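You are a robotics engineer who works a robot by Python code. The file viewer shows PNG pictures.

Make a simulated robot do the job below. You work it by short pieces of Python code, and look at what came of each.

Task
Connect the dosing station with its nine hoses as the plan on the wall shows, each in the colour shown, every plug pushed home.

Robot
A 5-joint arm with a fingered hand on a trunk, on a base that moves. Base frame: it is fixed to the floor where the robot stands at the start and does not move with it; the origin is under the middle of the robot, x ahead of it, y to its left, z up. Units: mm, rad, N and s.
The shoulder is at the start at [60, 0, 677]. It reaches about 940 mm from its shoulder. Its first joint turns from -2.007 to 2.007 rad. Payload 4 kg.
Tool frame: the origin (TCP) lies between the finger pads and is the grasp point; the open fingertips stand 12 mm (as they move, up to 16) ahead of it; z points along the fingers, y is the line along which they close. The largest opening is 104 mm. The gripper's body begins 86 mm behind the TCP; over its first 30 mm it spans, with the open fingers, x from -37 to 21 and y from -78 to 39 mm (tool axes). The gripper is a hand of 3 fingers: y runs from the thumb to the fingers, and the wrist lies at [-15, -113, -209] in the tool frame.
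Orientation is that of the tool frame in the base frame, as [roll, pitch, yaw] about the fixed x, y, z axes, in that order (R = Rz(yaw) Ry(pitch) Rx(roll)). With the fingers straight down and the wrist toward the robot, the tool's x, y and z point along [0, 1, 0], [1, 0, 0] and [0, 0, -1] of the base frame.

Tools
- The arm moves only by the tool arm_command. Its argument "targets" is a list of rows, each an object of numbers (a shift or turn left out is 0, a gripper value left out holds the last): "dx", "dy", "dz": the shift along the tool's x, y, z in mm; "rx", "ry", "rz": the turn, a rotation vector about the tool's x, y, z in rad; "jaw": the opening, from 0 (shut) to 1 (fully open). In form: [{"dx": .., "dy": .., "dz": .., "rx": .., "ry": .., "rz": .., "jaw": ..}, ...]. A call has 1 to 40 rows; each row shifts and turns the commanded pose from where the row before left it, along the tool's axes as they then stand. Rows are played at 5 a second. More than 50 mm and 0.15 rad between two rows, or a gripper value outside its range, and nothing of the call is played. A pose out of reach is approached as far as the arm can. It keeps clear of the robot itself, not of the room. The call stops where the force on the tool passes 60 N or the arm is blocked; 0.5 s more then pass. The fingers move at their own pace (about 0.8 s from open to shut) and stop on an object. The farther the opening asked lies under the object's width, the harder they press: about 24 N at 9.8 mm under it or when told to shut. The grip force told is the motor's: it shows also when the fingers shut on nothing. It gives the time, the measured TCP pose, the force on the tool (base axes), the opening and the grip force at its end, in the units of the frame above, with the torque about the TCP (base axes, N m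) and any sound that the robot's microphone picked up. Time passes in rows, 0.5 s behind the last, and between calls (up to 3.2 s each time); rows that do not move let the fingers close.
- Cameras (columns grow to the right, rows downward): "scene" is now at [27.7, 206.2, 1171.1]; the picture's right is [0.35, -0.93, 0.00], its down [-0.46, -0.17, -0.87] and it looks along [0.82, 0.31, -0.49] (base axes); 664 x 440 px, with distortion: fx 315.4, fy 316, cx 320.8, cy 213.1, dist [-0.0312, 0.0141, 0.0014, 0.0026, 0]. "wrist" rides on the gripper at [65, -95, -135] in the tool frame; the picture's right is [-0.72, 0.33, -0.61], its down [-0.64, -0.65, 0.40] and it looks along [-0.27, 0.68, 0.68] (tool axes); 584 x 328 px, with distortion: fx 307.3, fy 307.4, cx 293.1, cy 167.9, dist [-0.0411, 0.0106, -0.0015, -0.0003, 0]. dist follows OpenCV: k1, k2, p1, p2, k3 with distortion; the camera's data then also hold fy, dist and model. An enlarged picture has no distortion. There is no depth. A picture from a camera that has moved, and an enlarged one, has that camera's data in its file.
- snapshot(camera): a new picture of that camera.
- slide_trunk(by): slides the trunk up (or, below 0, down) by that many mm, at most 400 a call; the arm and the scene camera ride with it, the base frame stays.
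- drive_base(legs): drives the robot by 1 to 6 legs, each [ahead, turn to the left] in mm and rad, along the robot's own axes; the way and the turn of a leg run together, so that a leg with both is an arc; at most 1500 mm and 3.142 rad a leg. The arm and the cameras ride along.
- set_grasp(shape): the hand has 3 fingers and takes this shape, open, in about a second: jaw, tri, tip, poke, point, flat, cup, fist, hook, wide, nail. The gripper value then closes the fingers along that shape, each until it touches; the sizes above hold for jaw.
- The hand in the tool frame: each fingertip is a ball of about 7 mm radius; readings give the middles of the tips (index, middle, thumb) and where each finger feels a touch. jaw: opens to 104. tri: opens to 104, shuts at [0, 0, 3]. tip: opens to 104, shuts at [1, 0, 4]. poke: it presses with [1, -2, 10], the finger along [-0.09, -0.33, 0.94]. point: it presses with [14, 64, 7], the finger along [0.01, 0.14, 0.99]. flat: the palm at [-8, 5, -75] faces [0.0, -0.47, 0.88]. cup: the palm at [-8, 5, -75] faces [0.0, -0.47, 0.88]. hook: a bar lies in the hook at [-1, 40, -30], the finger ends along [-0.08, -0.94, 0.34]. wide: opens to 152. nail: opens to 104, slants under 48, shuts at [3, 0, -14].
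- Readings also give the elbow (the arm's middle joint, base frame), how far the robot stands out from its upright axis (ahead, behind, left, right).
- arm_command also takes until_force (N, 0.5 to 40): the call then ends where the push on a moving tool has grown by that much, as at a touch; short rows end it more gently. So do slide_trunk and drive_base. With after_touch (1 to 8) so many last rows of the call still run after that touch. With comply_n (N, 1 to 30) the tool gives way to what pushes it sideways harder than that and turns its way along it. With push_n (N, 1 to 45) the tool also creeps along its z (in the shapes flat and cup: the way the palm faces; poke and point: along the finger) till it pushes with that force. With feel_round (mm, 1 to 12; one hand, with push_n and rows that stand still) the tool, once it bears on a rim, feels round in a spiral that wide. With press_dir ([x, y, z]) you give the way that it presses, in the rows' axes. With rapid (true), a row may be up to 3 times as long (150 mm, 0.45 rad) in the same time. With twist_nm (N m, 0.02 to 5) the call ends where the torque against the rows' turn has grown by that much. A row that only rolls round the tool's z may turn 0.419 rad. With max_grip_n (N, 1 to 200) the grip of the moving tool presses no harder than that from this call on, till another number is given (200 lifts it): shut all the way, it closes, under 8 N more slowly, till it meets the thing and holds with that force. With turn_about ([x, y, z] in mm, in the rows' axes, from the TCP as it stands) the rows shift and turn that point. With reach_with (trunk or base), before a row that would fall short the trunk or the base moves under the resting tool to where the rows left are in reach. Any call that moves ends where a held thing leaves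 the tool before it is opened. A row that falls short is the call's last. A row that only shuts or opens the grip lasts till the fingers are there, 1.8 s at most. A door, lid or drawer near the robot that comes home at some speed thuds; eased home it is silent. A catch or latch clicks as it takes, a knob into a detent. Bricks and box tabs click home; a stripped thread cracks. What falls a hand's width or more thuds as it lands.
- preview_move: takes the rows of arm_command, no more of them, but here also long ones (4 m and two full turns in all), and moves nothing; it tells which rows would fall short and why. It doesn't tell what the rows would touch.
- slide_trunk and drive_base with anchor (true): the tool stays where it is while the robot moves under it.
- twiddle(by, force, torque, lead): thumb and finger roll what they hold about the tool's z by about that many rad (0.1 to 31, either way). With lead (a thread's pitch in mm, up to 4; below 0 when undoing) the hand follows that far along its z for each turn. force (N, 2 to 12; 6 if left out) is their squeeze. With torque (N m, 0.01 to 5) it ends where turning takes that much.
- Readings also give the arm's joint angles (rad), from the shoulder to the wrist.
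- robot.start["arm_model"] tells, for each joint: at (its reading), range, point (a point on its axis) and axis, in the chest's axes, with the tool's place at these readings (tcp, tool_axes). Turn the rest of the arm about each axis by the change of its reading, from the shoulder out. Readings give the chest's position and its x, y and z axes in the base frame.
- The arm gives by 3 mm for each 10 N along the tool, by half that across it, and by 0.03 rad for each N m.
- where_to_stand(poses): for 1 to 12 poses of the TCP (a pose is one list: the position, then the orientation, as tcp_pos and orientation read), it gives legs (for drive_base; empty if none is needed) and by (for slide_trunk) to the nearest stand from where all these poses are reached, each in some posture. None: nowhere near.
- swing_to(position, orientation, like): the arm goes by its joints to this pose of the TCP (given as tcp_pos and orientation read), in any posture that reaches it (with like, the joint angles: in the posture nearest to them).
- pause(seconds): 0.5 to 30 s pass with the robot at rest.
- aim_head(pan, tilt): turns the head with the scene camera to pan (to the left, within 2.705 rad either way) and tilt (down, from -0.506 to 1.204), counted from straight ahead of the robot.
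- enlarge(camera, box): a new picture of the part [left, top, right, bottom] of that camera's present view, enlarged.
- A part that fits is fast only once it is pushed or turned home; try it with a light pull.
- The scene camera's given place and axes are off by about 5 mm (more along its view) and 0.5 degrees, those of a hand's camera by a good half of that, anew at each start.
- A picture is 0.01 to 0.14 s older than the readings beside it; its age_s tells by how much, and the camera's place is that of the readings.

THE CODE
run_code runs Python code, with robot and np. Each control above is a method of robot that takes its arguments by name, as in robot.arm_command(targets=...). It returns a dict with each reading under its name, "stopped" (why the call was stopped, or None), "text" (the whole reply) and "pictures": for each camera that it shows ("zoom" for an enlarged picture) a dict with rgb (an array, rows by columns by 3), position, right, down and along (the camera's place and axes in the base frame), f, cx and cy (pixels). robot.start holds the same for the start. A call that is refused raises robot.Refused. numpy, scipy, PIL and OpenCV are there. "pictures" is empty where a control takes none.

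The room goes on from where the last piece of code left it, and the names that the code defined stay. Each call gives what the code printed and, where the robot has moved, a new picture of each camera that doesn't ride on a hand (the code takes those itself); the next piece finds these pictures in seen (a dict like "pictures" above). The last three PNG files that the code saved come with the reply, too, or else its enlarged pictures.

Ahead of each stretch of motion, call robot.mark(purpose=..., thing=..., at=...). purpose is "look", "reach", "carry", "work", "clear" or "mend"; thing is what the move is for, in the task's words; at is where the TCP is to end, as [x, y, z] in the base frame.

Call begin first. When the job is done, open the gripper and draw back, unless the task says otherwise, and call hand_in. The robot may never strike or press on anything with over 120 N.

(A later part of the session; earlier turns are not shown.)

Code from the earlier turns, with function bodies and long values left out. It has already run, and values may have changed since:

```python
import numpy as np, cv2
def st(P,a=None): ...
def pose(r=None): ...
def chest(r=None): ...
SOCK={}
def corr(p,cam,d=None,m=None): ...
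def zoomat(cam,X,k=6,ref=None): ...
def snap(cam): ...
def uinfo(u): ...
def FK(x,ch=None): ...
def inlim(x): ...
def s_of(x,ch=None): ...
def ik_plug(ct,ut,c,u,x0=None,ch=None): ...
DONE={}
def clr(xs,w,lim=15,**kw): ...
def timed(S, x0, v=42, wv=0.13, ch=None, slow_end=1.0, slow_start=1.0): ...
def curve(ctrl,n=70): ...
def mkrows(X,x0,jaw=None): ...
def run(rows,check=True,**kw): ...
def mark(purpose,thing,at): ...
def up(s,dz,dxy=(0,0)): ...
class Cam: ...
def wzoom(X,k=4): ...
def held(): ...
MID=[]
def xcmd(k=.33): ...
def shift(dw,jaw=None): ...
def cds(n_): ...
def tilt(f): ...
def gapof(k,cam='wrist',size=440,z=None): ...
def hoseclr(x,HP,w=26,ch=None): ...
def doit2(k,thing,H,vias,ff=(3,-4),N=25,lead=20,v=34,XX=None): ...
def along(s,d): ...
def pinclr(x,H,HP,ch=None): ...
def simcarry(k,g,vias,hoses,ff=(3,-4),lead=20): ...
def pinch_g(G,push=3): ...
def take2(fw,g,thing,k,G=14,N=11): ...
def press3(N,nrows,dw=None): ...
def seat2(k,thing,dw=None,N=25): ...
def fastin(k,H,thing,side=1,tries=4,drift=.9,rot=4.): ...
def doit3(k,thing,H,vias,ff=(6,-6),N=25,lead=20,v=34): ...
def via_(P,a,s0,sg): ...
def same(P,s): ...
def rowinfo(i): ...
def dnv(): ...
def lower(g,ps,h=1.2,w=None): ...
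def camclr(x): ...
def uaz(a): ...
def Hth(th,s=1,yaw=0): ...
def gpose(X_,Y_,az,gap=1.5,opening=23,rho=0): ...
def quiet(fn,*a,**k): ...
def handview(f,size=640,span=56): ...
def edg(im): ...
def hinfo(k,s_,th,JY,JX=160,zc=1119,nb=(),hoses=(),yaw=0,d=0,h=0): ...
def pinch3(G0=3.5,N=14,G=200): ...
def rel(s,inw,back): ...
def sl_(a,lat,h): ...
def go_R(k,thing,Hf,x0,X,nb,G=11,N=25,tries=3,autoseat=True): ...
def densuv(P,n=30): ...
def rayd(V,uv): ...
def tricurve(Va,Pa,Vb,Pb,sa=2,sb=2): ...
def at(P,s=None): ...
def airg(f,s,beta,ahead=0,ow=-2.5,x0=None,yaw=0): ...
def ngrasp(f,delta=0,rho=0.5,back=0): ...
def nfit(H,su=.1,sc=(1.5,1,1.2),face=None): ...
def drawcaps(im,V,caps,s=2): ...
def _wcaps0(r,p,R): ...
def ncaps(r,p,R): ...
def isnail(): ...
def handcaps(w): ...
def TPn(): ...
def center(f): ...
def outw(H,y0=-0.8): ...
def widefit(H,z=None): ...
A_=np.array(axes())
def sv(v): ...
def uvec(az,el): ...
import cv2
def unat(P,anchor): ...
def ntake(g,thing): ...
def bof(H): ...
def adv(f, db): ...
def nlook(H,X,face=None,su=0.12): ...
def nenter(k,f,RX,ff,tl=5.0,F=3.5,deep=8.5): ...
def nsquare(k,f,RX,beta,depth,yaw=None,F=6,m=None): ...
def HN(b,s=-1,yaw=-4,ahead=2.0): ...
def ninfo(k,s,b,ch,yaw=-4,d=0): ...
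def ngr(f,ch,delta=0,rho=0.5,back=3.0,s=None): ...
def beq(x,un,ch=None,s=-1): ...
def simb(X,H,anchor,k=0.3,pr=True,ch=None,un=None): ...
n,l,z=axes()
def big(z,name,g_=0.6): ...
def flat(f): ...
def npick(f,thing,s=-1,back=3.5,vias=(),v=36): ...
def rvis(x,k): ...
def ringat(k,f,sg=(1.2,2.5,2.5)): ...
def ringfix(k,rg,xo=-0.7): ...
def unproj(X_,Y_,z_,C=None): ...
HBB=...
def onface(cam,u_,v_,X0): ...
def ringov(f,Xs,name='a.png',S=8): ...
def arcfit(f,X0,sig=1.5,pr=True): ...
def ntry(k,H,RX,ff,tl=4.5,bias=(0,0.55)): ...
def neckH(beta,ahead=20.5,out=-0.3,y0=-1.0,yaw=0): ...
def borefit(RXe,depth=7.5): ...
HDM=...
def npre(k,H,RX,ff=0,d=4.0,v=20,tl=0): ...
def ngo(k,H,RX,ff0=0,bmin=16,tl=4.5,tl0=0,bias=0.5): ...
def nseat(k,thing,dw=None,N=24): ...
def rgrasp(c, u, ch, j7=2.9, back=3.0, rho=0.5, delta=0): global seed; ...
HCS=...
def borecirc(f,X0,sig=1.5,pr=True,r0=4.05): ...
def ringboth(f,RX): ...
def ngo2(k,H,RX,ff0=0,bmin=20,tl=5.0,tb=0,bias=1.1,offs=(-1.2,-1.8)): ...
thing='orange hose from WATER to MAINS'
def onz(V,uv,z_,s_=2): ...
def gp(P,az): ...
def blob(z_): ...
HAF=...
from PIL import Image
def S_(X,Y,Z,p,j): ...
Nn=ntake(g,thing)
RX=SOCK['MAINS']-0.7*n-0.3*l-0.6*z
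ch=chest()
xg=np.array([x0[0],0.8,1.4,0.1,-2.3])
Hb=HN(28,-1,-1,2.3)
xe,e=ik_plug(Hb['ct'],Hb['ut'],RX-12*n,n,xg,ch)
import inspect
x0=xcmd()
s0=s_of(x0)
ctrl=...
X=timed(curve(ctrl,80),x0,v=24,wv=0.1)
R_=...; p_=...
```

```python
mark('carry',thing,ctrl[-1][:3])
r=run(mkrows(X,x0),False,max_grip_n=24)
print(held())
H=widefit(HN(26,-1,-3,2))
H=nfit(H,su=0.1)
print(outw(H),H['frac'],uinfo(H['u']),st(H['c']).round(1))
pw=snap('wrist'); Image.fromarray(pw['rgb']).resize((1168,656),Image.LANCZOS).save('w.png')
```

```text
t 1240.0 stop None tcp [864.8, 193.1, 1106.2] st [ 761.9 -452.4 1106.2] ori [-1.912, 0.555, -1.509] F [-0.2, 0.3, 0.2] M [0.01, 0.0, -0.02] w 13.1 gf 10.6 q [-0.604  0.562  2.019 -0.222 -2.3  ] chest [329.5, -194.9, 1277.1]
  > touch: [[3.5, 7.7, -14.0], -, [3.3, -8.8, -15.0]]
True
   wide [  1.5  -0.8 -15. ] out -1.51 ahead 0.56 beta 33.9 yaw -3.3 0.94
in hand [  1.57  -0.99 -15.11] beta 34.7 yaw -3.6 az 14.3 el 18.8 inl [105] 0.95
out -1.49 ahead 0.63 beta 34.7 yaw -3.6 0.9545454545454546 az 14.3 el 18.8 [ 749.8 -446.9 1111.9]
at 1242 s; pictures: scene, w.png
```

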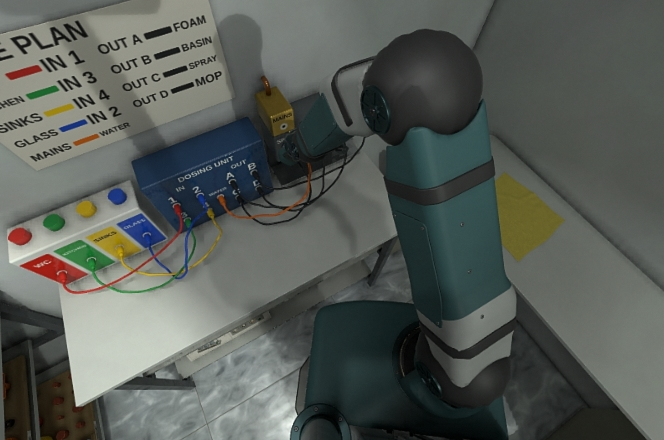

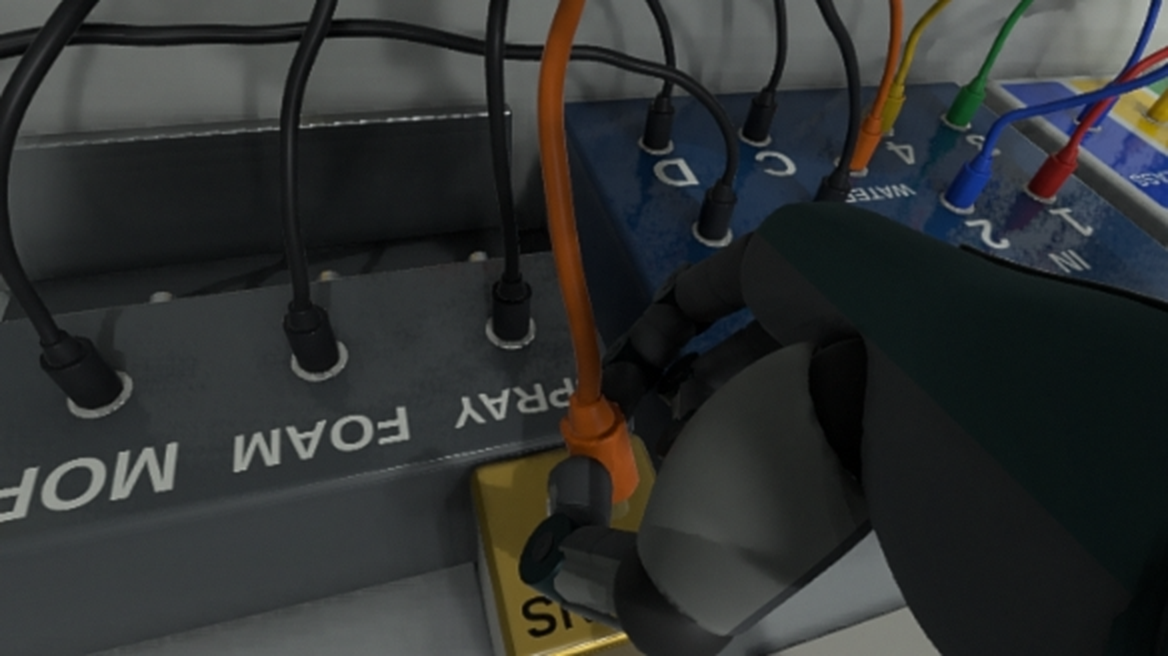

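```python
for f_ in MID[-70:]:
    print(round(f_['t'],1),outw(f_),uinfo(f_['u']),f_['err'].round(1),st(f_['c']).round(0),round(f_['frac'],2))
```

```text
1178.1 out -0.46 ahead 1.45 beta 44.4 yaw -5.7 az 0.2 el 15.3 [-34.9  -2.3  22.6] [ 753. -532. 1026.] 0.95
1184.4 out -0.59 ahead 1.38 beta 42.8 yaw -4.3 az -1.5 el -2.6 [-5.1  1.7 -1.7] [ 782. -528. 1010.] 0.95
1184.4 out -1.19 ahead 1.44 beta 41.0 yaw -2.4 az 1.1 el -2.9 [-5.1  2.5 -2.7] [ 782. -527. 1010.] 0.95
1188.0 out -1.91 ahead 2.15 beta 39.6 yaw -3.2 az 1.8 el -1.6 [ 5.  -0.2 -0. ] [ 792. -530. 1012.] 0.93
1189.1 out -1.93 ahead 1.58 beta 33.5 yaw -3.1 az -0.9 el -0.9 [ 3.9 -1.5 -0.1] [ 791. -531. 1012.] 0.93
at 1242 s; pictures: none, as the robot has not moved
```

```python
def front(p,cam,P0,half=45,s=6):
    C=Cam(corr(p,cam))
    ys=np.arange(-half*s,half*s)/s
    YY,ZZ=np.meshgrid(-ys,-ys)
    P=P0[None,:]+YY.reshape(-1,1)*l[None,:]+ZZ.reshape(-1,1)*z[None,:]
    uv=C.proj(P)
    uv=np.asarray(uv)[:,:2].astype(np.float32)
    im=cv2.remap(p['rgb'],uv[:,0].reshape(YY.shape),uv[:,1].reshape(YY.shape),cv2.INTER_LINEAR)
    im=(255*(im/255.)**0.7).astype(np.uint8).copy()
    c=half*s
    cv2.drawMarker(im,(c,c),(255,0,0),cv2.MARKER_CROSS,14,1)
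    for a in range(-40,41,10):
        for b in range(-40,41,10): cv2.circle(im,(c+a*s,c+b*s),1,(0,0,255),-1)
    return im
print([m for m in dir(Cam) if not m.startswith('_')])
zs=zoomat('scene',RX,6); zw=wzoom(RX+10*z,2)
a=front(zs,'scene',RX); b=front(zw,'wrist',RX)
Image.fromarray(np.hstack([a,b])).save('fr.png')
```

```text
['jac', 'pr', 'samp', 'search']
Traceback (most recent call last):
  File "code508", line 18, in <module>
    a=front(zs,'scene',RX); b=front(zw,'wrist',RX)
  File "code508", line 7, in front
    uv=C.proj(P)
       ^^^^^^
AttributeError: 'Cam' object has no attribute 'proj'
at 1246 s; pictures: 1886_zoom.png, 1887_zoom.png
```

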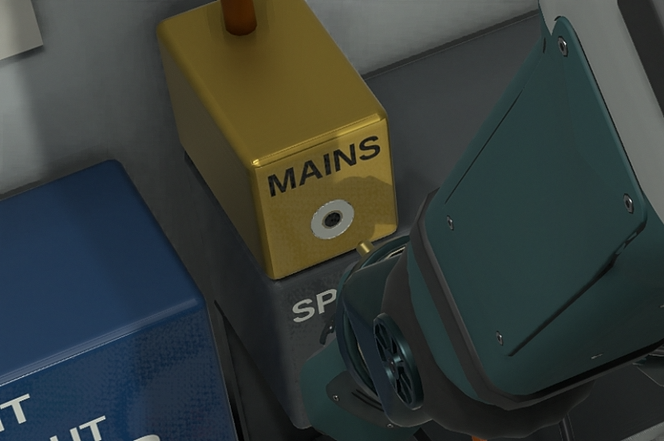

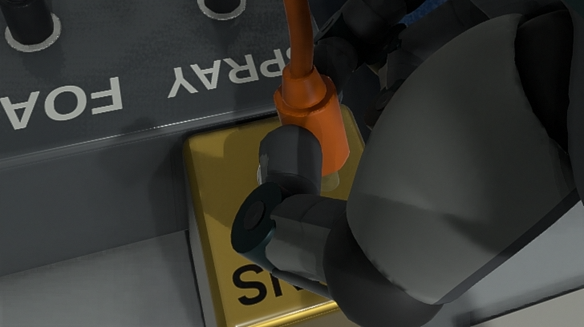

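```python
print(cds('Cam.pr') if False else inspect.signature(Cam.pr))
def front(p,cam,P0,half=45,s=6):
    C=Cam(corr(p,cam))
    ys=np.arange(-half*s,half*s)/s
    YY,ZZ=np.meshgrid(-ys,-ys)
    P=P0[None,:]+YY.reshape(-1,1)*l[None,:]+ZZ.reshape(-1,1)*z[None,:]
    uv=C.pr(P)
    if isinstance(uv,tuple): uv=uv[0]
    uv=np.asarray(uv)[:,:2].astype(np.float32)
    im=cv2.remap(p['rgb'],uv[:,0].reshape(YY.shape),uv[:,1].reshape(YY.shape),cv2.INTER_LINEAR)
    im=(255*(im/255.)**0.7).astype(np.uint8).copy()
    c=half*s
    cv2.drawMarker(im,(c,c),(255,0,0),cv2.MARKER_CROSS,14,1)
    for a in range(-40,41,10):
        for b in range(-40,41,10): cv2.circle(im,(c+a*s,c+b*s),1,(0,0,255),-1)
    return im
a=front(zs,'scene',RX); b=front(zw,'wrist',RX)
Image.fromarray(np.hstack([a,b])).save('fr.png')
```

```text
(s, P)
at 1246 s; pictures: fr.png
```

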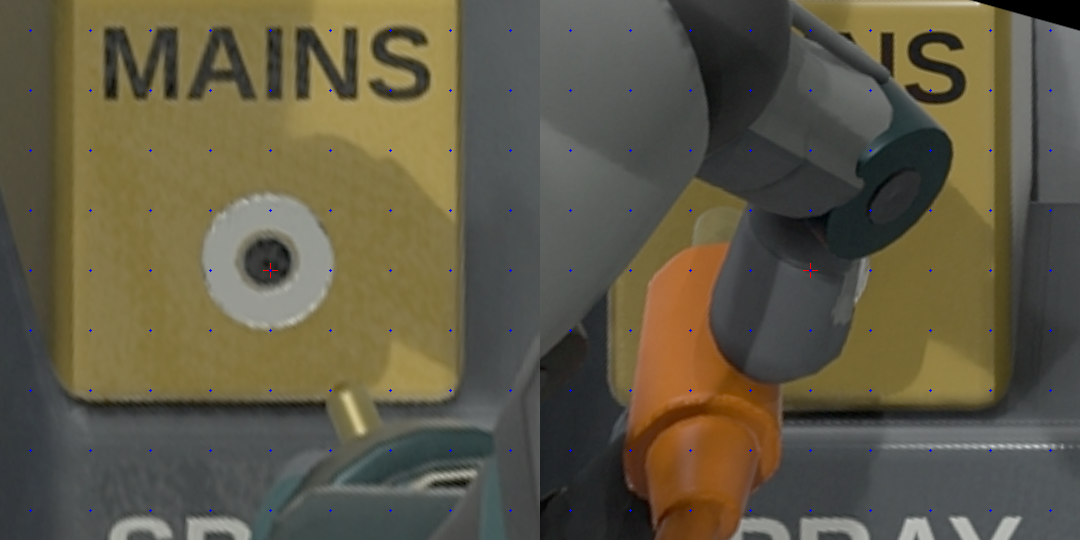

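```python
RX=RX+0.8*l+0.7*z
f,RX4,ok=ngo2('MAINS',H,RX,-3,tb=0)
print(ok,st(RX4-RX).round(1),held())
pw=wzoom(RX4-12*n,4); big(pw,'w.png',0.8)
```

```text
t 1240.0 out -2.12 ahead 2.13 beta 37.1 yaw -4.8 az 11.4 el 18.4 fit 0.95 err [-37.4   2.9  21.6]
8 {}
t 1252.4 stop None tcp [884.3, 209.7, 1085.8] st [ 787.5 -453.7 1085.8] ori [-2.302, 0.357, -1.892] F [-0.3, 0.6, -1.3] M [0.01, -0.04, -0.02] w 11.9 gf 10.6 q [-0.607  0.71   1.595  0.429 -2.049] chest [329.5, -194.8, 1277.1]
  > touch: [[2.8, 7.0, -15.1], -, [2.7, -8.8, -14.6]]
   t 1252.4 out -2.23 ahead 2.50 beta 33.4 yaw -4.5 az 0.9 el 0.4 fit 0.98 err [-5.3 -2.3 -3.1]
   bore [-1.17  0.36] 13 of 13 [-114  -42]
   arc: none 4
   t 1252.4 out -2.22 ahead 2.61 beta 32.0 yaw -4.4 az 1.8 el 1.3 fit 0.95 err [-5.3 -0.6 -3.1]
   ff -1.6
t 1255.8 stop stopped in row 7: the force on the tool changed by as much as was asked; the commanded pose now lies on the row's line, as far along as the tool got tcp [887.5, 215.6, 1090.1] st [ 793.9 -451.6 1090.1] ori [-2.303, 0.359, -1.892] F [-1.2, -1.3, 0.5] M [0.0, -0.04, 0.0] w 10.7 gf 16.8 q [-0.609  0.721  1.562  0.452 -2.047] chest [329.2, -195.2, 1277.1]
  > touch: [[3.1, 7.5, -13.5], -, [2.1, -8.9, -14.7]]
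   t 1255.8 out -2.17 ahead 2.79 beta 30.2 yaw -4.3 az 3.2 el 2.6 fit 0.93 err [0.9 2.5 3.3]
False [ 0.  -1.2  0.4] True
at 1256 s; pictures: scene, w.png
```

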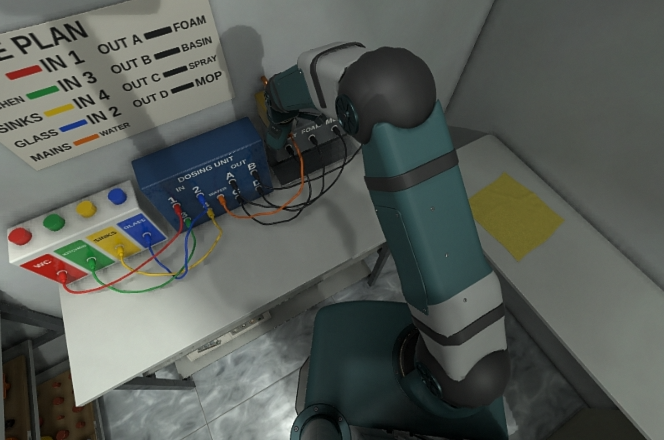

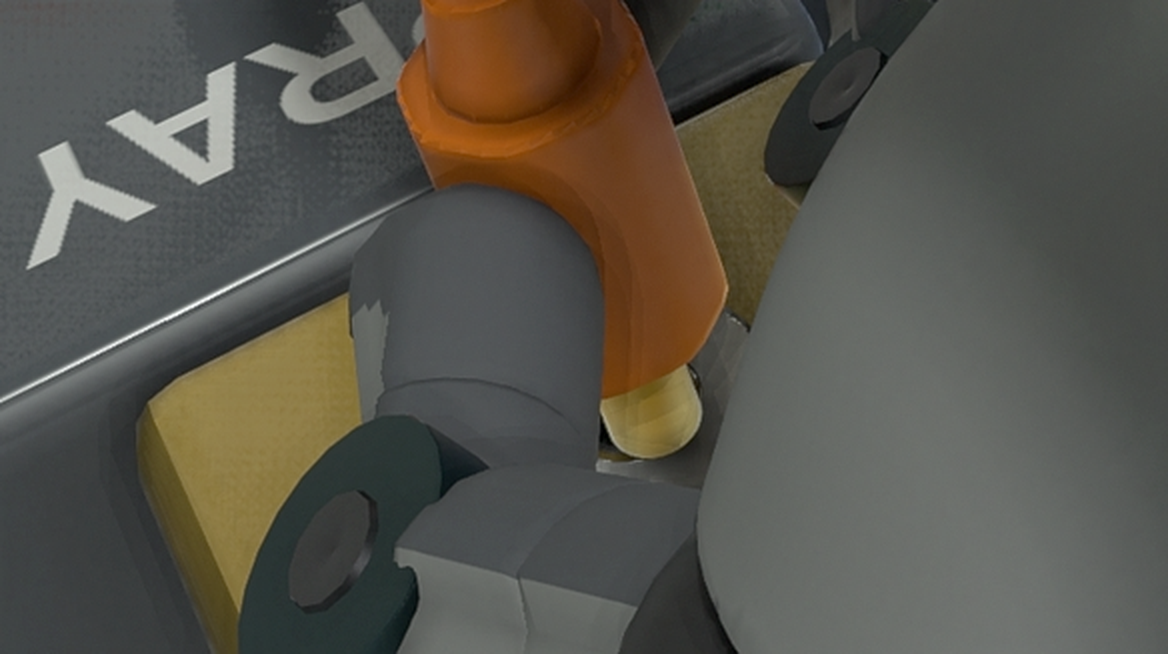

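```python
print(cds('ringboth')); print(cds('arcfit')[:1500]); print(cds('borecirc')[:1500])
zw=wzoom(RX4-3*n,6)
b=front(zw,'wrist',RX4,half=15,s=20) if False else None
C=Cam(corr(zw,'wrist'))
im=cv2.resize((255*(zw['rgb']/255.)**0.8).astype(np.uint8),None,fx=2,fy=2,interpolation=cv2.INTER_CUBIC)
th=np.linspace(0,2*np.pi,48,endpoint=False)
def dots(P,col):
    uv=C.pr(P); uv=uv[0] if isinstance(uv,tuple) else uv
    for u_ in np.asarray(uv): cv2.circle(im,(int(2*u_[0]+1),int(2*u_[1]+1)),1,col,-1)
for r_,col in [(3.6,(255,0,0)),(5.2,(0,255,0)),(11,(0,255,255))]:
    dots(RX4+r_*(np.cos(th)[:,None]*l+np.sin(th)[:,None]*z),col)
dots(np.array([RX4+t*l for t in np.arange(0,9)]),(255,0,255)); dots(np.array([RX4+t*z for t in np.arange(0,9)]),(0,0,255))
Image.fromarray(im).save('w.png')
```

```text
ringboth: borecirc f, RX C2 unpack_seque =>Xb, nb_; arcfit f, nb_ 12 bool(>=) pop_jump_if_ Xb jump_forward RX nb_ 12 bool(<) pop_jump_if_ 1.5 jump_forward 0.5 ('sig',) C3 unpack_seque =>Xa, na; =>_; nb_ 12 bool(>=) pop_jump_if_ na 8 bool(>=) pop_jump_if_ np .linalg .norm Xa, Xb - C1 0.8 bool(<) pop_jump_if_ Xb, Xa + 2 / True build_tuple2 return_value Xb True build_tuple2 return_value na 10 bool(>=) pop_jump_if_ Xa True build_tuple2 return_value RX False build_tuple2 return_value 


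arcfit: f 'cam' [] =>cam; f 'raw' [] 'rgb' [] .astype float C1 .mean 2 C1 =>G; X0 .copy C0 =>X; build_list0 =>good; f 'c' [] f 'u' [] =>u, c; c 12 u * - c 4 u * + 8.6 build_tuple3 c 11 u * + c 22 u * + 3.9 build_tuple3 build_list2 =>pc; (3.2, 1.3, 0.7) get_iter for_iter =>rng; build_list0 =>E; build_list0 =>D; build_list0 =>good; np .radians np .arange -90 91 4 C3 C1 get_iter for_iter =>a; np .cos a C1 l * np .sin a C1 z * + =>d; np .arange 11.02 rng - 1.2 - 11.02 rng + 1.21 + 0.1 C3 =>rr; X rr None None build_slice2 None build_tuple2 [] d * + =>P; proj cam .p P C2 =>uv; uv None None build_slice2 1 build_tuple2 [] .max C0 G .shape 0 [] 2 - bool(>) pop_jump_if_ uv None None build_slice2 0 build_tuple2 [] .max C0 G .shape 1 [] 2 - bool(>) pop_jump_if_ uv .min C0 1 bool(<) pop_jump_if_ jump_backwar mc_ G uv None None build_slice2 1 build_tuple2 [] uv None None build_slice2 0 build_tuple2 [] build_list2 1 ('order',) C3 =>I; np .arange 12 len rr C1 12 - C2 =>k_; np .array k_ get_iter i swap build_list0 swap get_iter for_iter =>i; I i 11 - i 2 - binary_slice .mean C0 I i 3 + i 12 + binary_slice .mean C0 - list_append jump_backwar end_for swap =>i; C1 =>s; k_ s .argmax C0 [] =>i; I i 3 + i 12 + binary_slice .mean C0 I i 11 - i 2 - binary_slice .mean C0 =>hi; =>lo; hi 1.45 lo * bool(<) pop_jump_if_ s .argmax C0 0 len k_ C1 1 - build_tuple2 contains_op pop_jump_if_ jump_backwar np .arange i 6 - i 7 + C2 =>j; np .clip I j [] lo - hi lo - / 0 1 C3 =>w; rr i 6 - [] 0.05 - 0.1 w .sum C0 *
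borecirc: f 'cam' [] =>cam; f 'raw' [] 'rgb' [] .astype float C1 .mean 2 C1 =>G; X0 .copy C0 =>X; f 'c' [] f 'u' [] =>u, c; c 12 u * - c 4 u * + 8.7 build_tuple3 c 11 u * + c 22 u * + 4.1 build_tuple3 build_list2 =>pc; (2.4, 1.2, 0.6) get_iter for_iter =>rng; build_list0 =>E; build_list0 =>D; np .radians np .arange 0 360 6 C3 C1 get_iter for_iter =>a; np .cos a C1 l * np .sin a C1 z * + =>d; np .arange r0, rng - 1.0 - r0, rng + 0.71 + 0.05 C3 =>rr; X rr None None build_slice2 None build_tuple2 [] d * + =>P; proj cam .p P C2 =>uv; uv None None build_slice2 1 build_tuple2 [] .max C0 G .shape 0 [] 2 - bool(>) pop_jump_if_ uv None None build_slice2 0 build_tuple2 [] .max C0 G .shape 1 [] 2 - bool(>) pop_jump_if_ uv .min C0 1 bool(<) pop_jump_if_ jump_backwar mc_ G uv None None build_slice2 1 build_tuple2 [] uv None None build_slice2 0 build_tuple2 [] build_list2 1 ('order',) C3 =>I; np .arange 20 len rr C1 12 - C2 =>k_; np .array k_ get_iter i swap build_list0 swap get_iter for_iter =>i; I i 3 + i 11 + binary_slice .mean C0 4 + I i 19 - i 3 - binary_slice .mean C0 4 + / list_append jump_backwar end_for swap =>i; C1 =>s; k_ s .argmax C0 [] =>i; s .max C0 1.9 bool(<) pop_jump_if_ s .argmax C0 0 len k_ C1 1 - build_tuple2 contains_op pop_jump_if_ jump_backwar I i 19 - i 3 - binary_slice .mean C0 I i 3 + i 11 + binary_slice .max C0 =>hi; =>lo; np .arange i 8 - i 8 + C2 =>j; np .clip hi I j [] - hi lo - / 0 1 C3 =>w; rr i 8 - [] 0.05 w .sum C0 * + =>re; caphide cam .C np .array X re d
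at 1256 s; pictures: w.png
```

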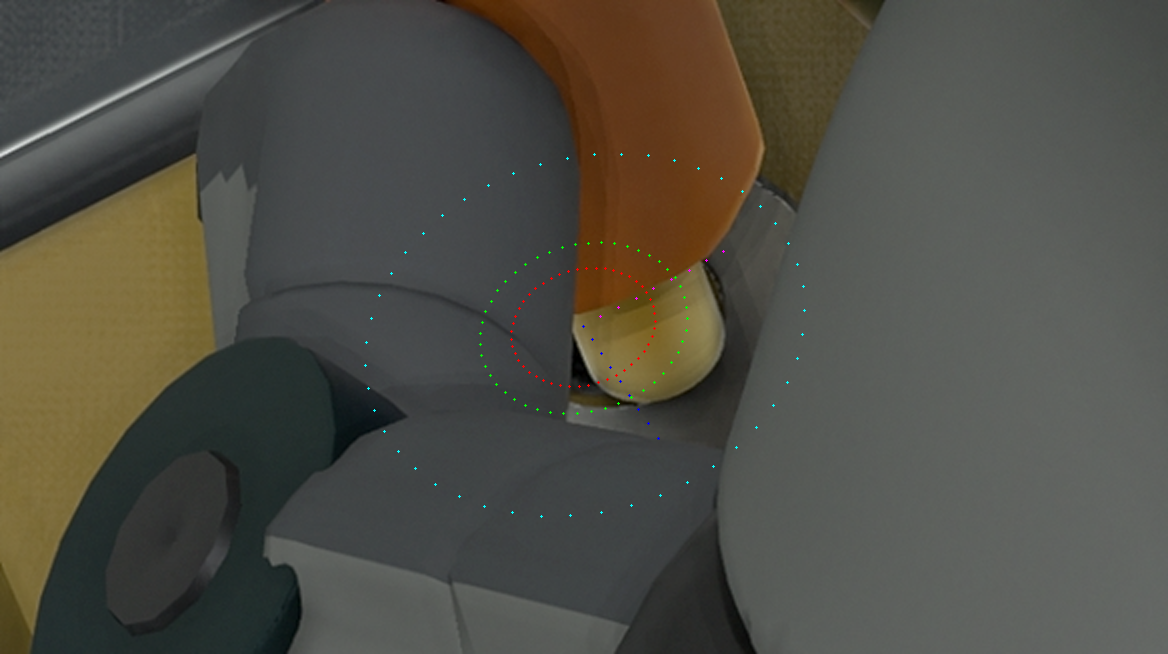

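```python
from scipy.optimize import least_squares
pin_=np.array([(704,261),(718,281),(723,303),(571,403),(600,407),(628,405)])/2-0.5
pout=np.array([(760,181),(780,195),(795,210)])/2-0.5
def onface(uv,X0):
    def r(p):
        q=C.pr((X0+p[0]*l+p[1]*z)[None,:]); q=q[0] if isinstance(q,tuple) else q
        return np.asarray(q)[0][:2]-uv
    return least_squares(r,[0,0]).x
A1=np.array([onface(u_,RX4) for u_ in pin_]); A2=np.array([onface(u_,RX4) for u_ in pout])
s_=least_squares(lambda p: np.r_[np.linalg.norm(A1-p[:2],axis=1)-p[2],np.linalg.norm(A2-p[:2],axis=1)-11.02,0.3*(p[2]-5.2)],[0,0,5.2])
print(s_.x.round(2),s_.fun.round(2))
RX5=RX4+s_.x[0]*l+s_.x[1]*z
e=st(f['c']+25.2*f['u']-RX5); print(e.round(1))
mark('mend',thing,pose()[0]-4*n)
run(shift(-4*n-0.8*e[1]*l-0.8*e[2]*z),False)
f1=nlook(f,RX5,su=0.12)
zw=wzoom(RX5-3*n,6)
def ov(zw,X):
    global C
    C=Cam(corr(zw,'wrist'))
    im=cv2.resize((255*(zw['rgb']/255.)**0.8).astype(np.uint8),None,fx=2,fy=2,interpolation=cv2.INTER_CUBIC)
    def dots(P,col):
        uv=C.pr(P); uv=uv[0] if isinstance(uv,tuple) else uv
        for u_ in np.asarray(uv): cv2.circle(im,(int(2*u_[0]+1),int(2*u_[1]+1)),1,col,-1)
    for r_,col in [(3.6,(255,0,0)),(5.2,(0,255,0)),(11,(0,255,255))]:
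        dots(X+r_*(np.cos(th)[:,None]*l+np.sin(th)[:,None]*z),col)
    dots(np.array([X+t*l for t in np.arange(0,9)]),(255,0,255)); dots(np.array([X+t*z for t in np.arange(0,9)]),(0,0,255))
    Image.fromarray(im).save('w.png')
ov(zw,RX5)
```

```text
[1.34 0.15 5.55] [ 0.01  0.13  0.17 -0.21 -0.1   0.03 -0.22 -0.15 -0.13  0.1 ]
[0.9 1.1 3.2]
t 1256.5 stop None tcp [887.0, 213.2, 1086.5] st [ 791.9 -453.  1086.5] ori [-2.3, 0.36, -1.893] F [0.0, -0.9, 0.4] M [-0.01, -0.01, -0.01] w 10.2 gf 11.4 q [-0.607  0.717  1.576  0.44  -2.047] chest [329.5, -194.9, 1277.1]
  > touch: [[3.0, 8.3, -13.4], -, [1.8, -8.5, -14.8]]
   t 1256.5 out -2.04 ahead 2.61 beta 30.4 yaw -2.5 az 4.3 el 1.1 fit 0.97 err [-2.9 -0.9 -1.2]
at 1258 s; pictures: scene, w.png
```

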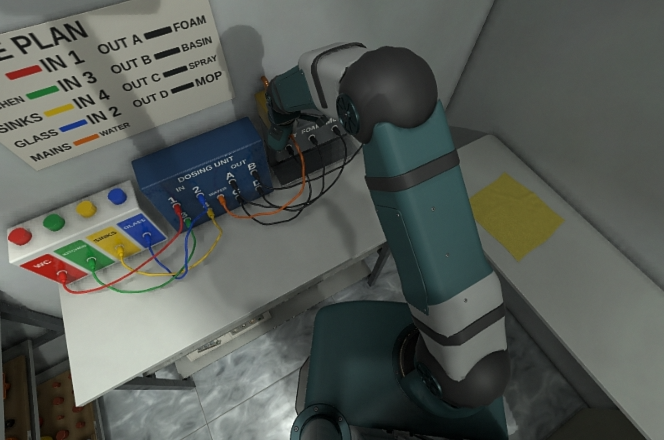

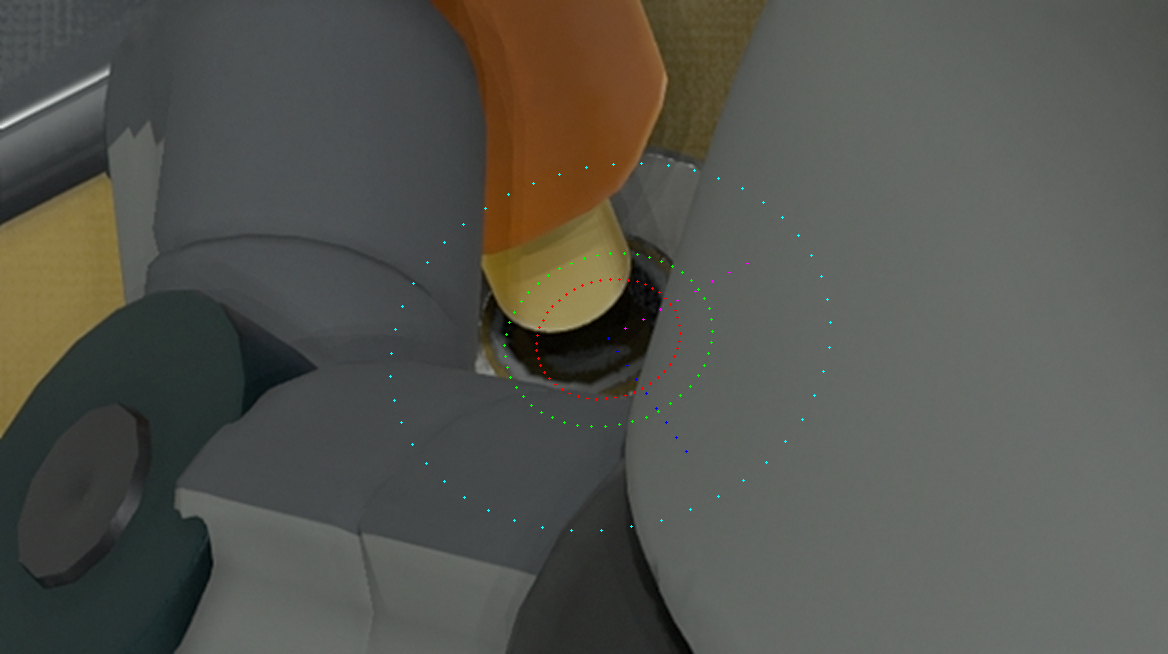

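```python
f1=nlook(f1,RX5,su=0.1)
X6,seen_=ringboth(f1,RX5-0.44*l-1.57*z)
print(seen_,st(X6-RX5).round(2),'tip-ring',st(f1['c']+25.2*f1['u']-X6).round(2))
ov(f1['raw'],X6)
print(cds('tiprows2'))
```

```text
t 1256.5 out -1.36 ahead 2.71 beta 28.1 yaw -5.5 az 3.7 el 4.8 fit 0.97 err [-2.9 -1.6  0. ]
   bore [-1.05 -0.66] 5 of 10 [-174  180]
   arc: none 2
False [-0.   -0.44 -1.57] tip-ring [-2.88 -1.16  1.59]
tiprows2: axes C0 unpack_seque =>n, l; =>z; chest C0 =>ch; x0 pop_jump_if_ xfrom f 'pose' [] C0 jump_forward x0 =>x0; x0 =>x; build_list0 =>X; pts get_iter for_iter unpack_seque =>o, dy; =>dz; ik_plug f 'ct' [] f 'ut' [] X0, o n * + dy, l * + dz, z * + 25.2 u * - u, x ch C6 unpack_seque =>x, e; e 0.1 bool(<) pop_jump_if_ inlim x C1 pop_jump_if_  x, e build_tuple2 C0 raise_vararg X .append x C1 jump_backwar end_for mkrows X, x0 C2 return_value
at 1261 s; pictures: w.png
```

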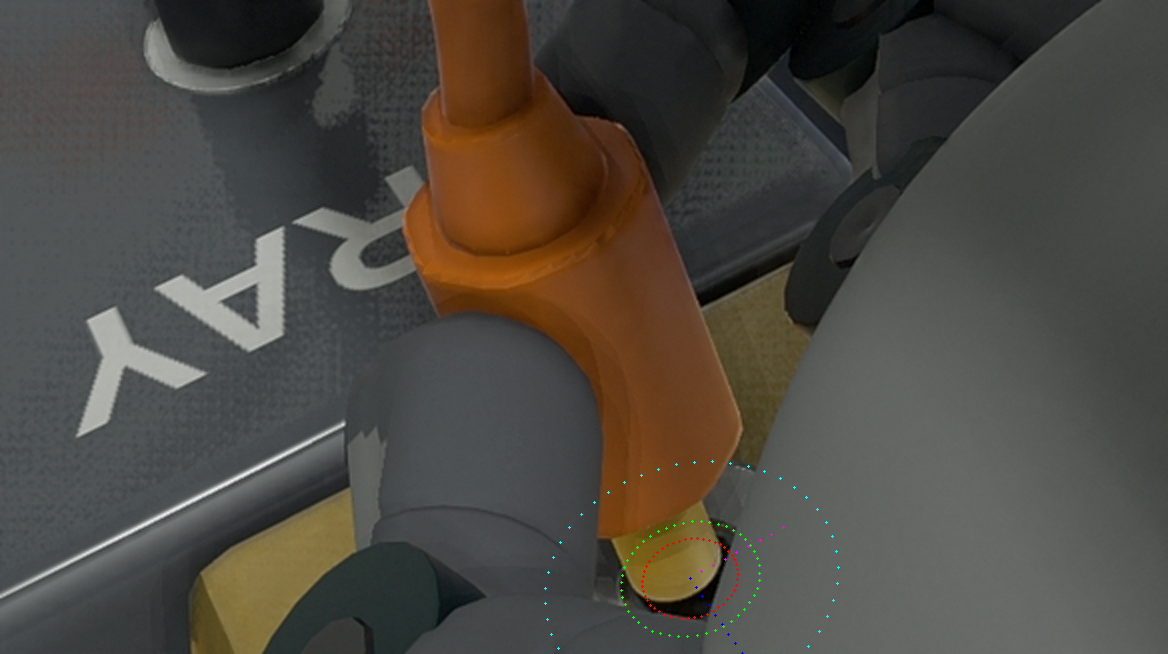

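```python
C=Cam(corr(zw,'wrist'))
pin_=np.array([(632,236),(658,248),(672,262),(481,322),(483,350),(495,372),(600,398),(630,393)])/2-0.5
pout=np.array([(650,151),(692,160)])/2-0.5
A1=np.array([onface(u_,RX5) for u_ in pin_]); A2=np.array([onface(u_,RX5) for u_ in pout])
s_=least_squares(lambda p: np.r_[np.linalg.norm(A1-p[:2],axis=1)-p[2],np.linalg.norm(A2-p[:2],axis=1)-11.02,0.3*(p[2]-5.2)],[0,0,5.2])
print(s_.x.round(2),s_.fun.round(2))
X6=RX5+s_.x[0]*l+s_.x[1]*z
f1=nlook(f1,X6,su=0.1)
assert held() and f1['frac']>0.8
nenter('MAINS',f1,X6-0.2*z+0.1*l,-0.8,tl=4.5)
f=nlook(adv(f1,-0.8),X6,X6,0.1)
print(held())
ov(f['raw'],X6)
```

```text
[-0.39 -1.85  5.28] [ 0.08  0.11  0.04 -0.04  0.01 -0.   -0.26  0.06 -0.26 -0.14  0.02]
   t 1256.5 out -1.21 ahead 3.85 beta 23.4 yaw -0.9 az 10.4 el 5.0 fit 0.97 err [-2.   2.   1.8]
t 1267.8 stop stopped in row 8: the force on the tool changed by as much as was asked; the commanded pose now lies on the row's line, as far along as the tool got tcp [890.1, 217.0, 1086.6] st [ 796.7 -452.3 1086.6] ori [-2.377, 0.316, -2.036] F [-1.0, 0.2, -2.4] M [-0.07, -0.01, -0.02] w 10.7 gf 19.1 q [-0.609  0.768  1.461  0.578 -1.922] chest [329.5, -194.7, 1277.1]
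  > touch: [[2.9, 6.0, -12.1], -, [3.0, -9.1, -15.1]]
   t 1267.8 out -1.83 ahead 3.33 beta 24.5 yaw -3.1 az 1.1 el 2.1 fit 0.92 err [ 5.5 -0.2  1.7]
True
at 1268 s; pictures: scene, w.png
```

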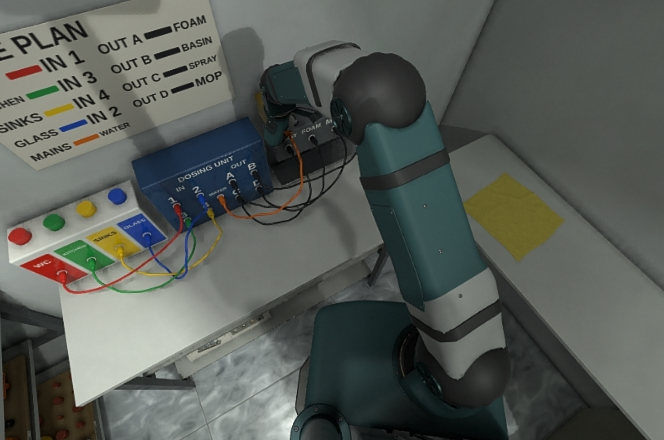

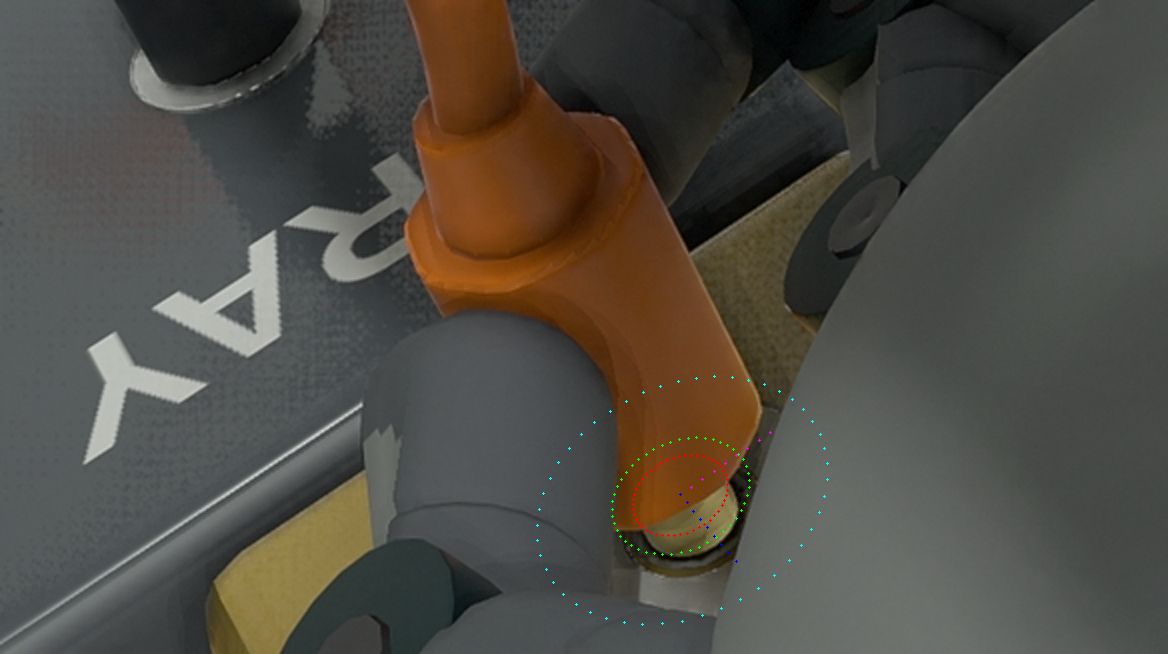

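```python
lat=f['u']-n*(f['u']@n)
print(st(20*lat).round(1))
ok=nseat('MAINS',thing,dw=20*lat)
print(ok,len(DONE))
pw=wzoom(X6-14*n,3); big(pw,'w.png',0.8)
```

```text
[-0.   0.4  0.7]
t 1269.7 stop None tcp [898.2, 224.9, 1087.4] st [ 808.  -452.1 1087.4] ori [-2.378, 0.312, -2.032] F [-13.0, -12.7, -2.4] M [0.02, -0.06, 0.17] w 11.0 gf 24.2 q [-0.609  0.812  1.382  0.618 -1.923] chest [328.2, -196.4, 1277.8]
  > mean force: [-9.62, -8.02, -3.13]
  > touch: [[1.6, 7.2, -13.6], -, [5.2, -9.0, -16.3]]
  > heard: snap
   tips [2.5, 12.2, -14.1] [4.5, -12.8, -16.0] mid [-7.9, -1.8, -58.1]
t 1271.3 stop None tcp [895.1, 222.9, 1088.3] st [ 804.4 -451.5 1088.3] ori [-2.377, 0.317, -2.037] F [3.1, 3.8, -1.4] M [-0.03, 0.01, -0.04] w 9.9 gf 24.1 q [-0.609  0.787  1.419  0.595 -1.92 ] chest [328.9, -194.3, 1278.1]
  > mean force: [0.09, 0.67, -1.34]
  > touch: [[2.5, 7.9, -13.5], -, [3.4, -7.8, -15.0]]
   tips [2.5, 12.2, -14.1] [3.0, -13.0, -15.6] mid [-7.9, -1.8, -58.1]
    pull 4.9
t 1272.9 stop None tcp [894.6, 222.8, 1088.5] st [ 804.  -451.2 1088.5] ori [-2.377, 0.317, -2.033] F [0.4, -0.1, 0.2] M [0.01, -0.01, -0.03] w 26.7 gf 0.0 q [-0.609  0.789  1.417  0.599 -1.92 ] chest [329.7, -194.8, 1277.5]
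  > mean force: [0.36, 1.24, -0.82]
True 18
at 1273 s; pictures: scene, w.png
```

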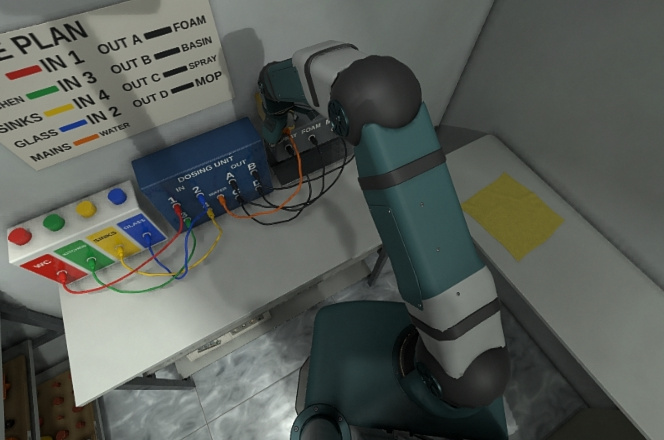

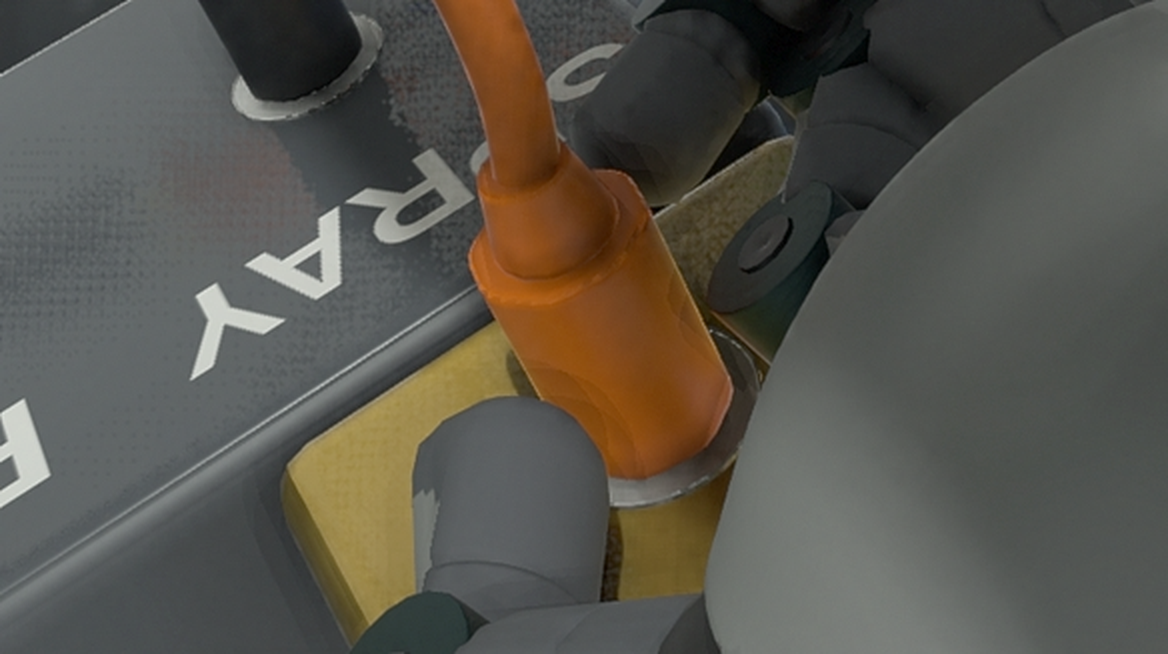

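```python
print(cds('gapof')[:2500])
ims={}
for k_ in ['WC','KITCHEN','SINKS','GLASS','1','2','3','4','WATER','A','B','C','D','SPRAY','FOAM']:
    try: ims[k_]=gapof(k_,'scene')
    except Exception as e: print(k_,'ERR',e)
```

```text
gapof: axes C0 0 [] =>n; SOCK k [] 11.8 n * - =>c; z copy pop_jump_if_ cam 'wrist' bool(==) pop_jump_if_ wzoom c 6 n * + 5 C2 jump_forward zoomat 'scene' c 6 n * + 6 C3 =>z; Cam corr z, cam C2 C1 =>C; build_list0 =>caps; cam 'wrist' bool(==) pop_jump_if_ wcaps CUR build_list1 toolof z C1 list_extend C6 C0 =>caps; trackplug C build_list1 c, n - n np .diag build_list0 (0.5, 1.25, 1.25) list_extend C1 np .array axes C0 C1 @ 0.03 caps (0, 1.5, 3) get_iter d_ swap build_list0 swap get_iter for_iter =>d_; c d_, n * - n build_tuple2 list_append jump_backwar end_for swap =>d_; SOCK k [] ('face',) C8 =>ff; trackring C SOCK k [] caps, c 20 n * - c 11 n * + 8.8 build_tuple3 build_list1 + C3 =>rg; print k 'gap to SOCK %.1f' ff 'c' [] 11.8 n * + SOCK k [] - unary_negati n @ % 'to ring %.1f' ff 'c' [] 11.8 n * + rg 'X' [] - unary_negati n @ % ff 'inl' [] round ff 'frac' [] 2 C2 'ring' st rg 'X' [] SOCK k [] - C1 .round 1 C1 rg 'n' [] rg 'of' [] C9 gam z 'rgb' [] 0.7 C2 return_value swap swap =>d_; reraise 


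WC gap to SOCK -1.3 to ring -0.7 [86] 0.89 ring [ 0.6 -0.6  0.7] 64 64
KITCHEN gap to SOCK -0.9 to ring -0.4 [83] 0.86 ring [ 0.5 -0.5  0.8] 64 64
SINKS gap to SOCK -0.8 to ring -0.2 [80] 0.82 ring [ 0.6 -0.6  0.8] 61 64
GLASS gap to SOCK -0.1 to ring 0.4 [88] 0.89 ring [ 0.4 -0.4  0.6] 63 63
1 gap to SOCK 0.5 to ring 0.8 [99] 0.97 ring [ 0.3 -0.2  0.7] 62 63
2 gap to SOCK 0.5 to ring 0.9 [98] 0.99 ring [ 0.4 -0.2  0.6] 63 63
3 gap to SOCK 0.2 to ring 0.5 [80] 0.81 ring [ 0.4 -0.3  0.7] 63 63
4 gap to SOCK 0.8 to ring 1.1 [101] 0.92 ring [ 0.3 -0.1  0.7] 39 63
WATER gap to SOCK 1.6 to ring 1.9 [109] 0.96 ring [ 0.3 -0.2  0.6] 63 63
A gap to SOCK 1.0 to ring 1.3 [98] 0.99 ring [ 0.3 -0.2  0.5] 63 63
B gap to SOCK 0.5 to ring 0.7 [94] 0.9 ring [ 0.3 -0.1  0.6] 63 63
C gap to SOCK -0.3 to ring 0.1 [88] 0.89 ring [ 0.4 -0.2  0.8] 43 63
D gap to SOCK -0.2 to ring 0.2 [96] 0.97 ring [0.4 0.1 0.5] 62 63
SPRAY gap to SOCK 0.3 to ring 0.4 [99] 1.0 ring [0.1 0.  0.2] 63 63
FOAM gap to SOCK 0.0 to ring 0.3 [95] 0.96 ring [0.3 0.1 0.4] 63 63
at 1273 s; pictures: 1936_zoom.png, 1938_zoom.png, 1940_zoom.png
```

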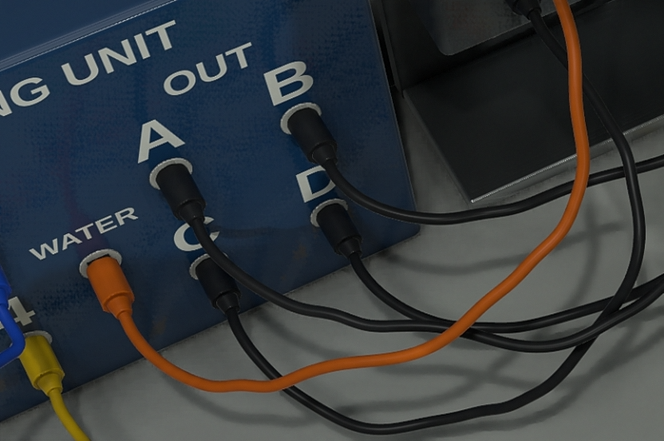

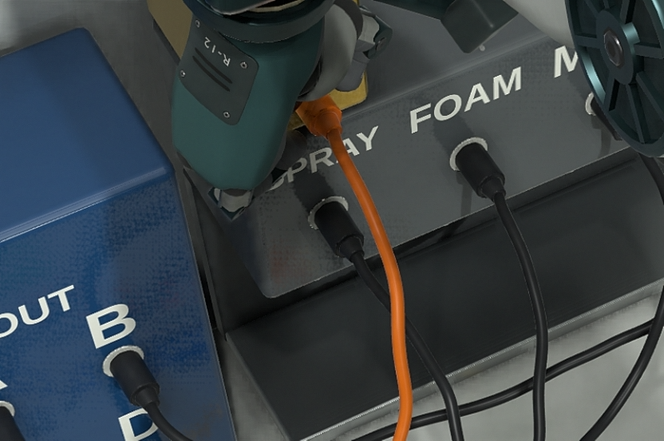

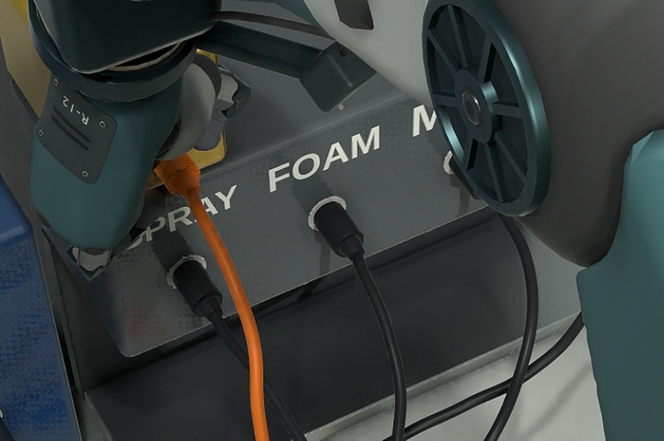

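```python
tiles=[]
for k_ in ['1','2','WATER','A','B','4']:
    im=ims[k_]; h,w_=im.shape[:2]
    tiles.append(cv2.resize(im[h//2-40:h//2+50,w_//2-45:w_//2+45],None,fx=4.4,fy=4.4,interpolation=cv2.INTER_CUBIC))
Image.fromarray(np.vstack([np.hstack(tiles[:3]),np.hstack(tiles[3:])])).save('cmp.png')
pw=snap('wrist'); Image.fromarray(pw['rgb']).resize((1168,656),Image.LANCZOS).save('w.png')
```

```text
at 1273 s; pictures: cmp.png, w.png
```

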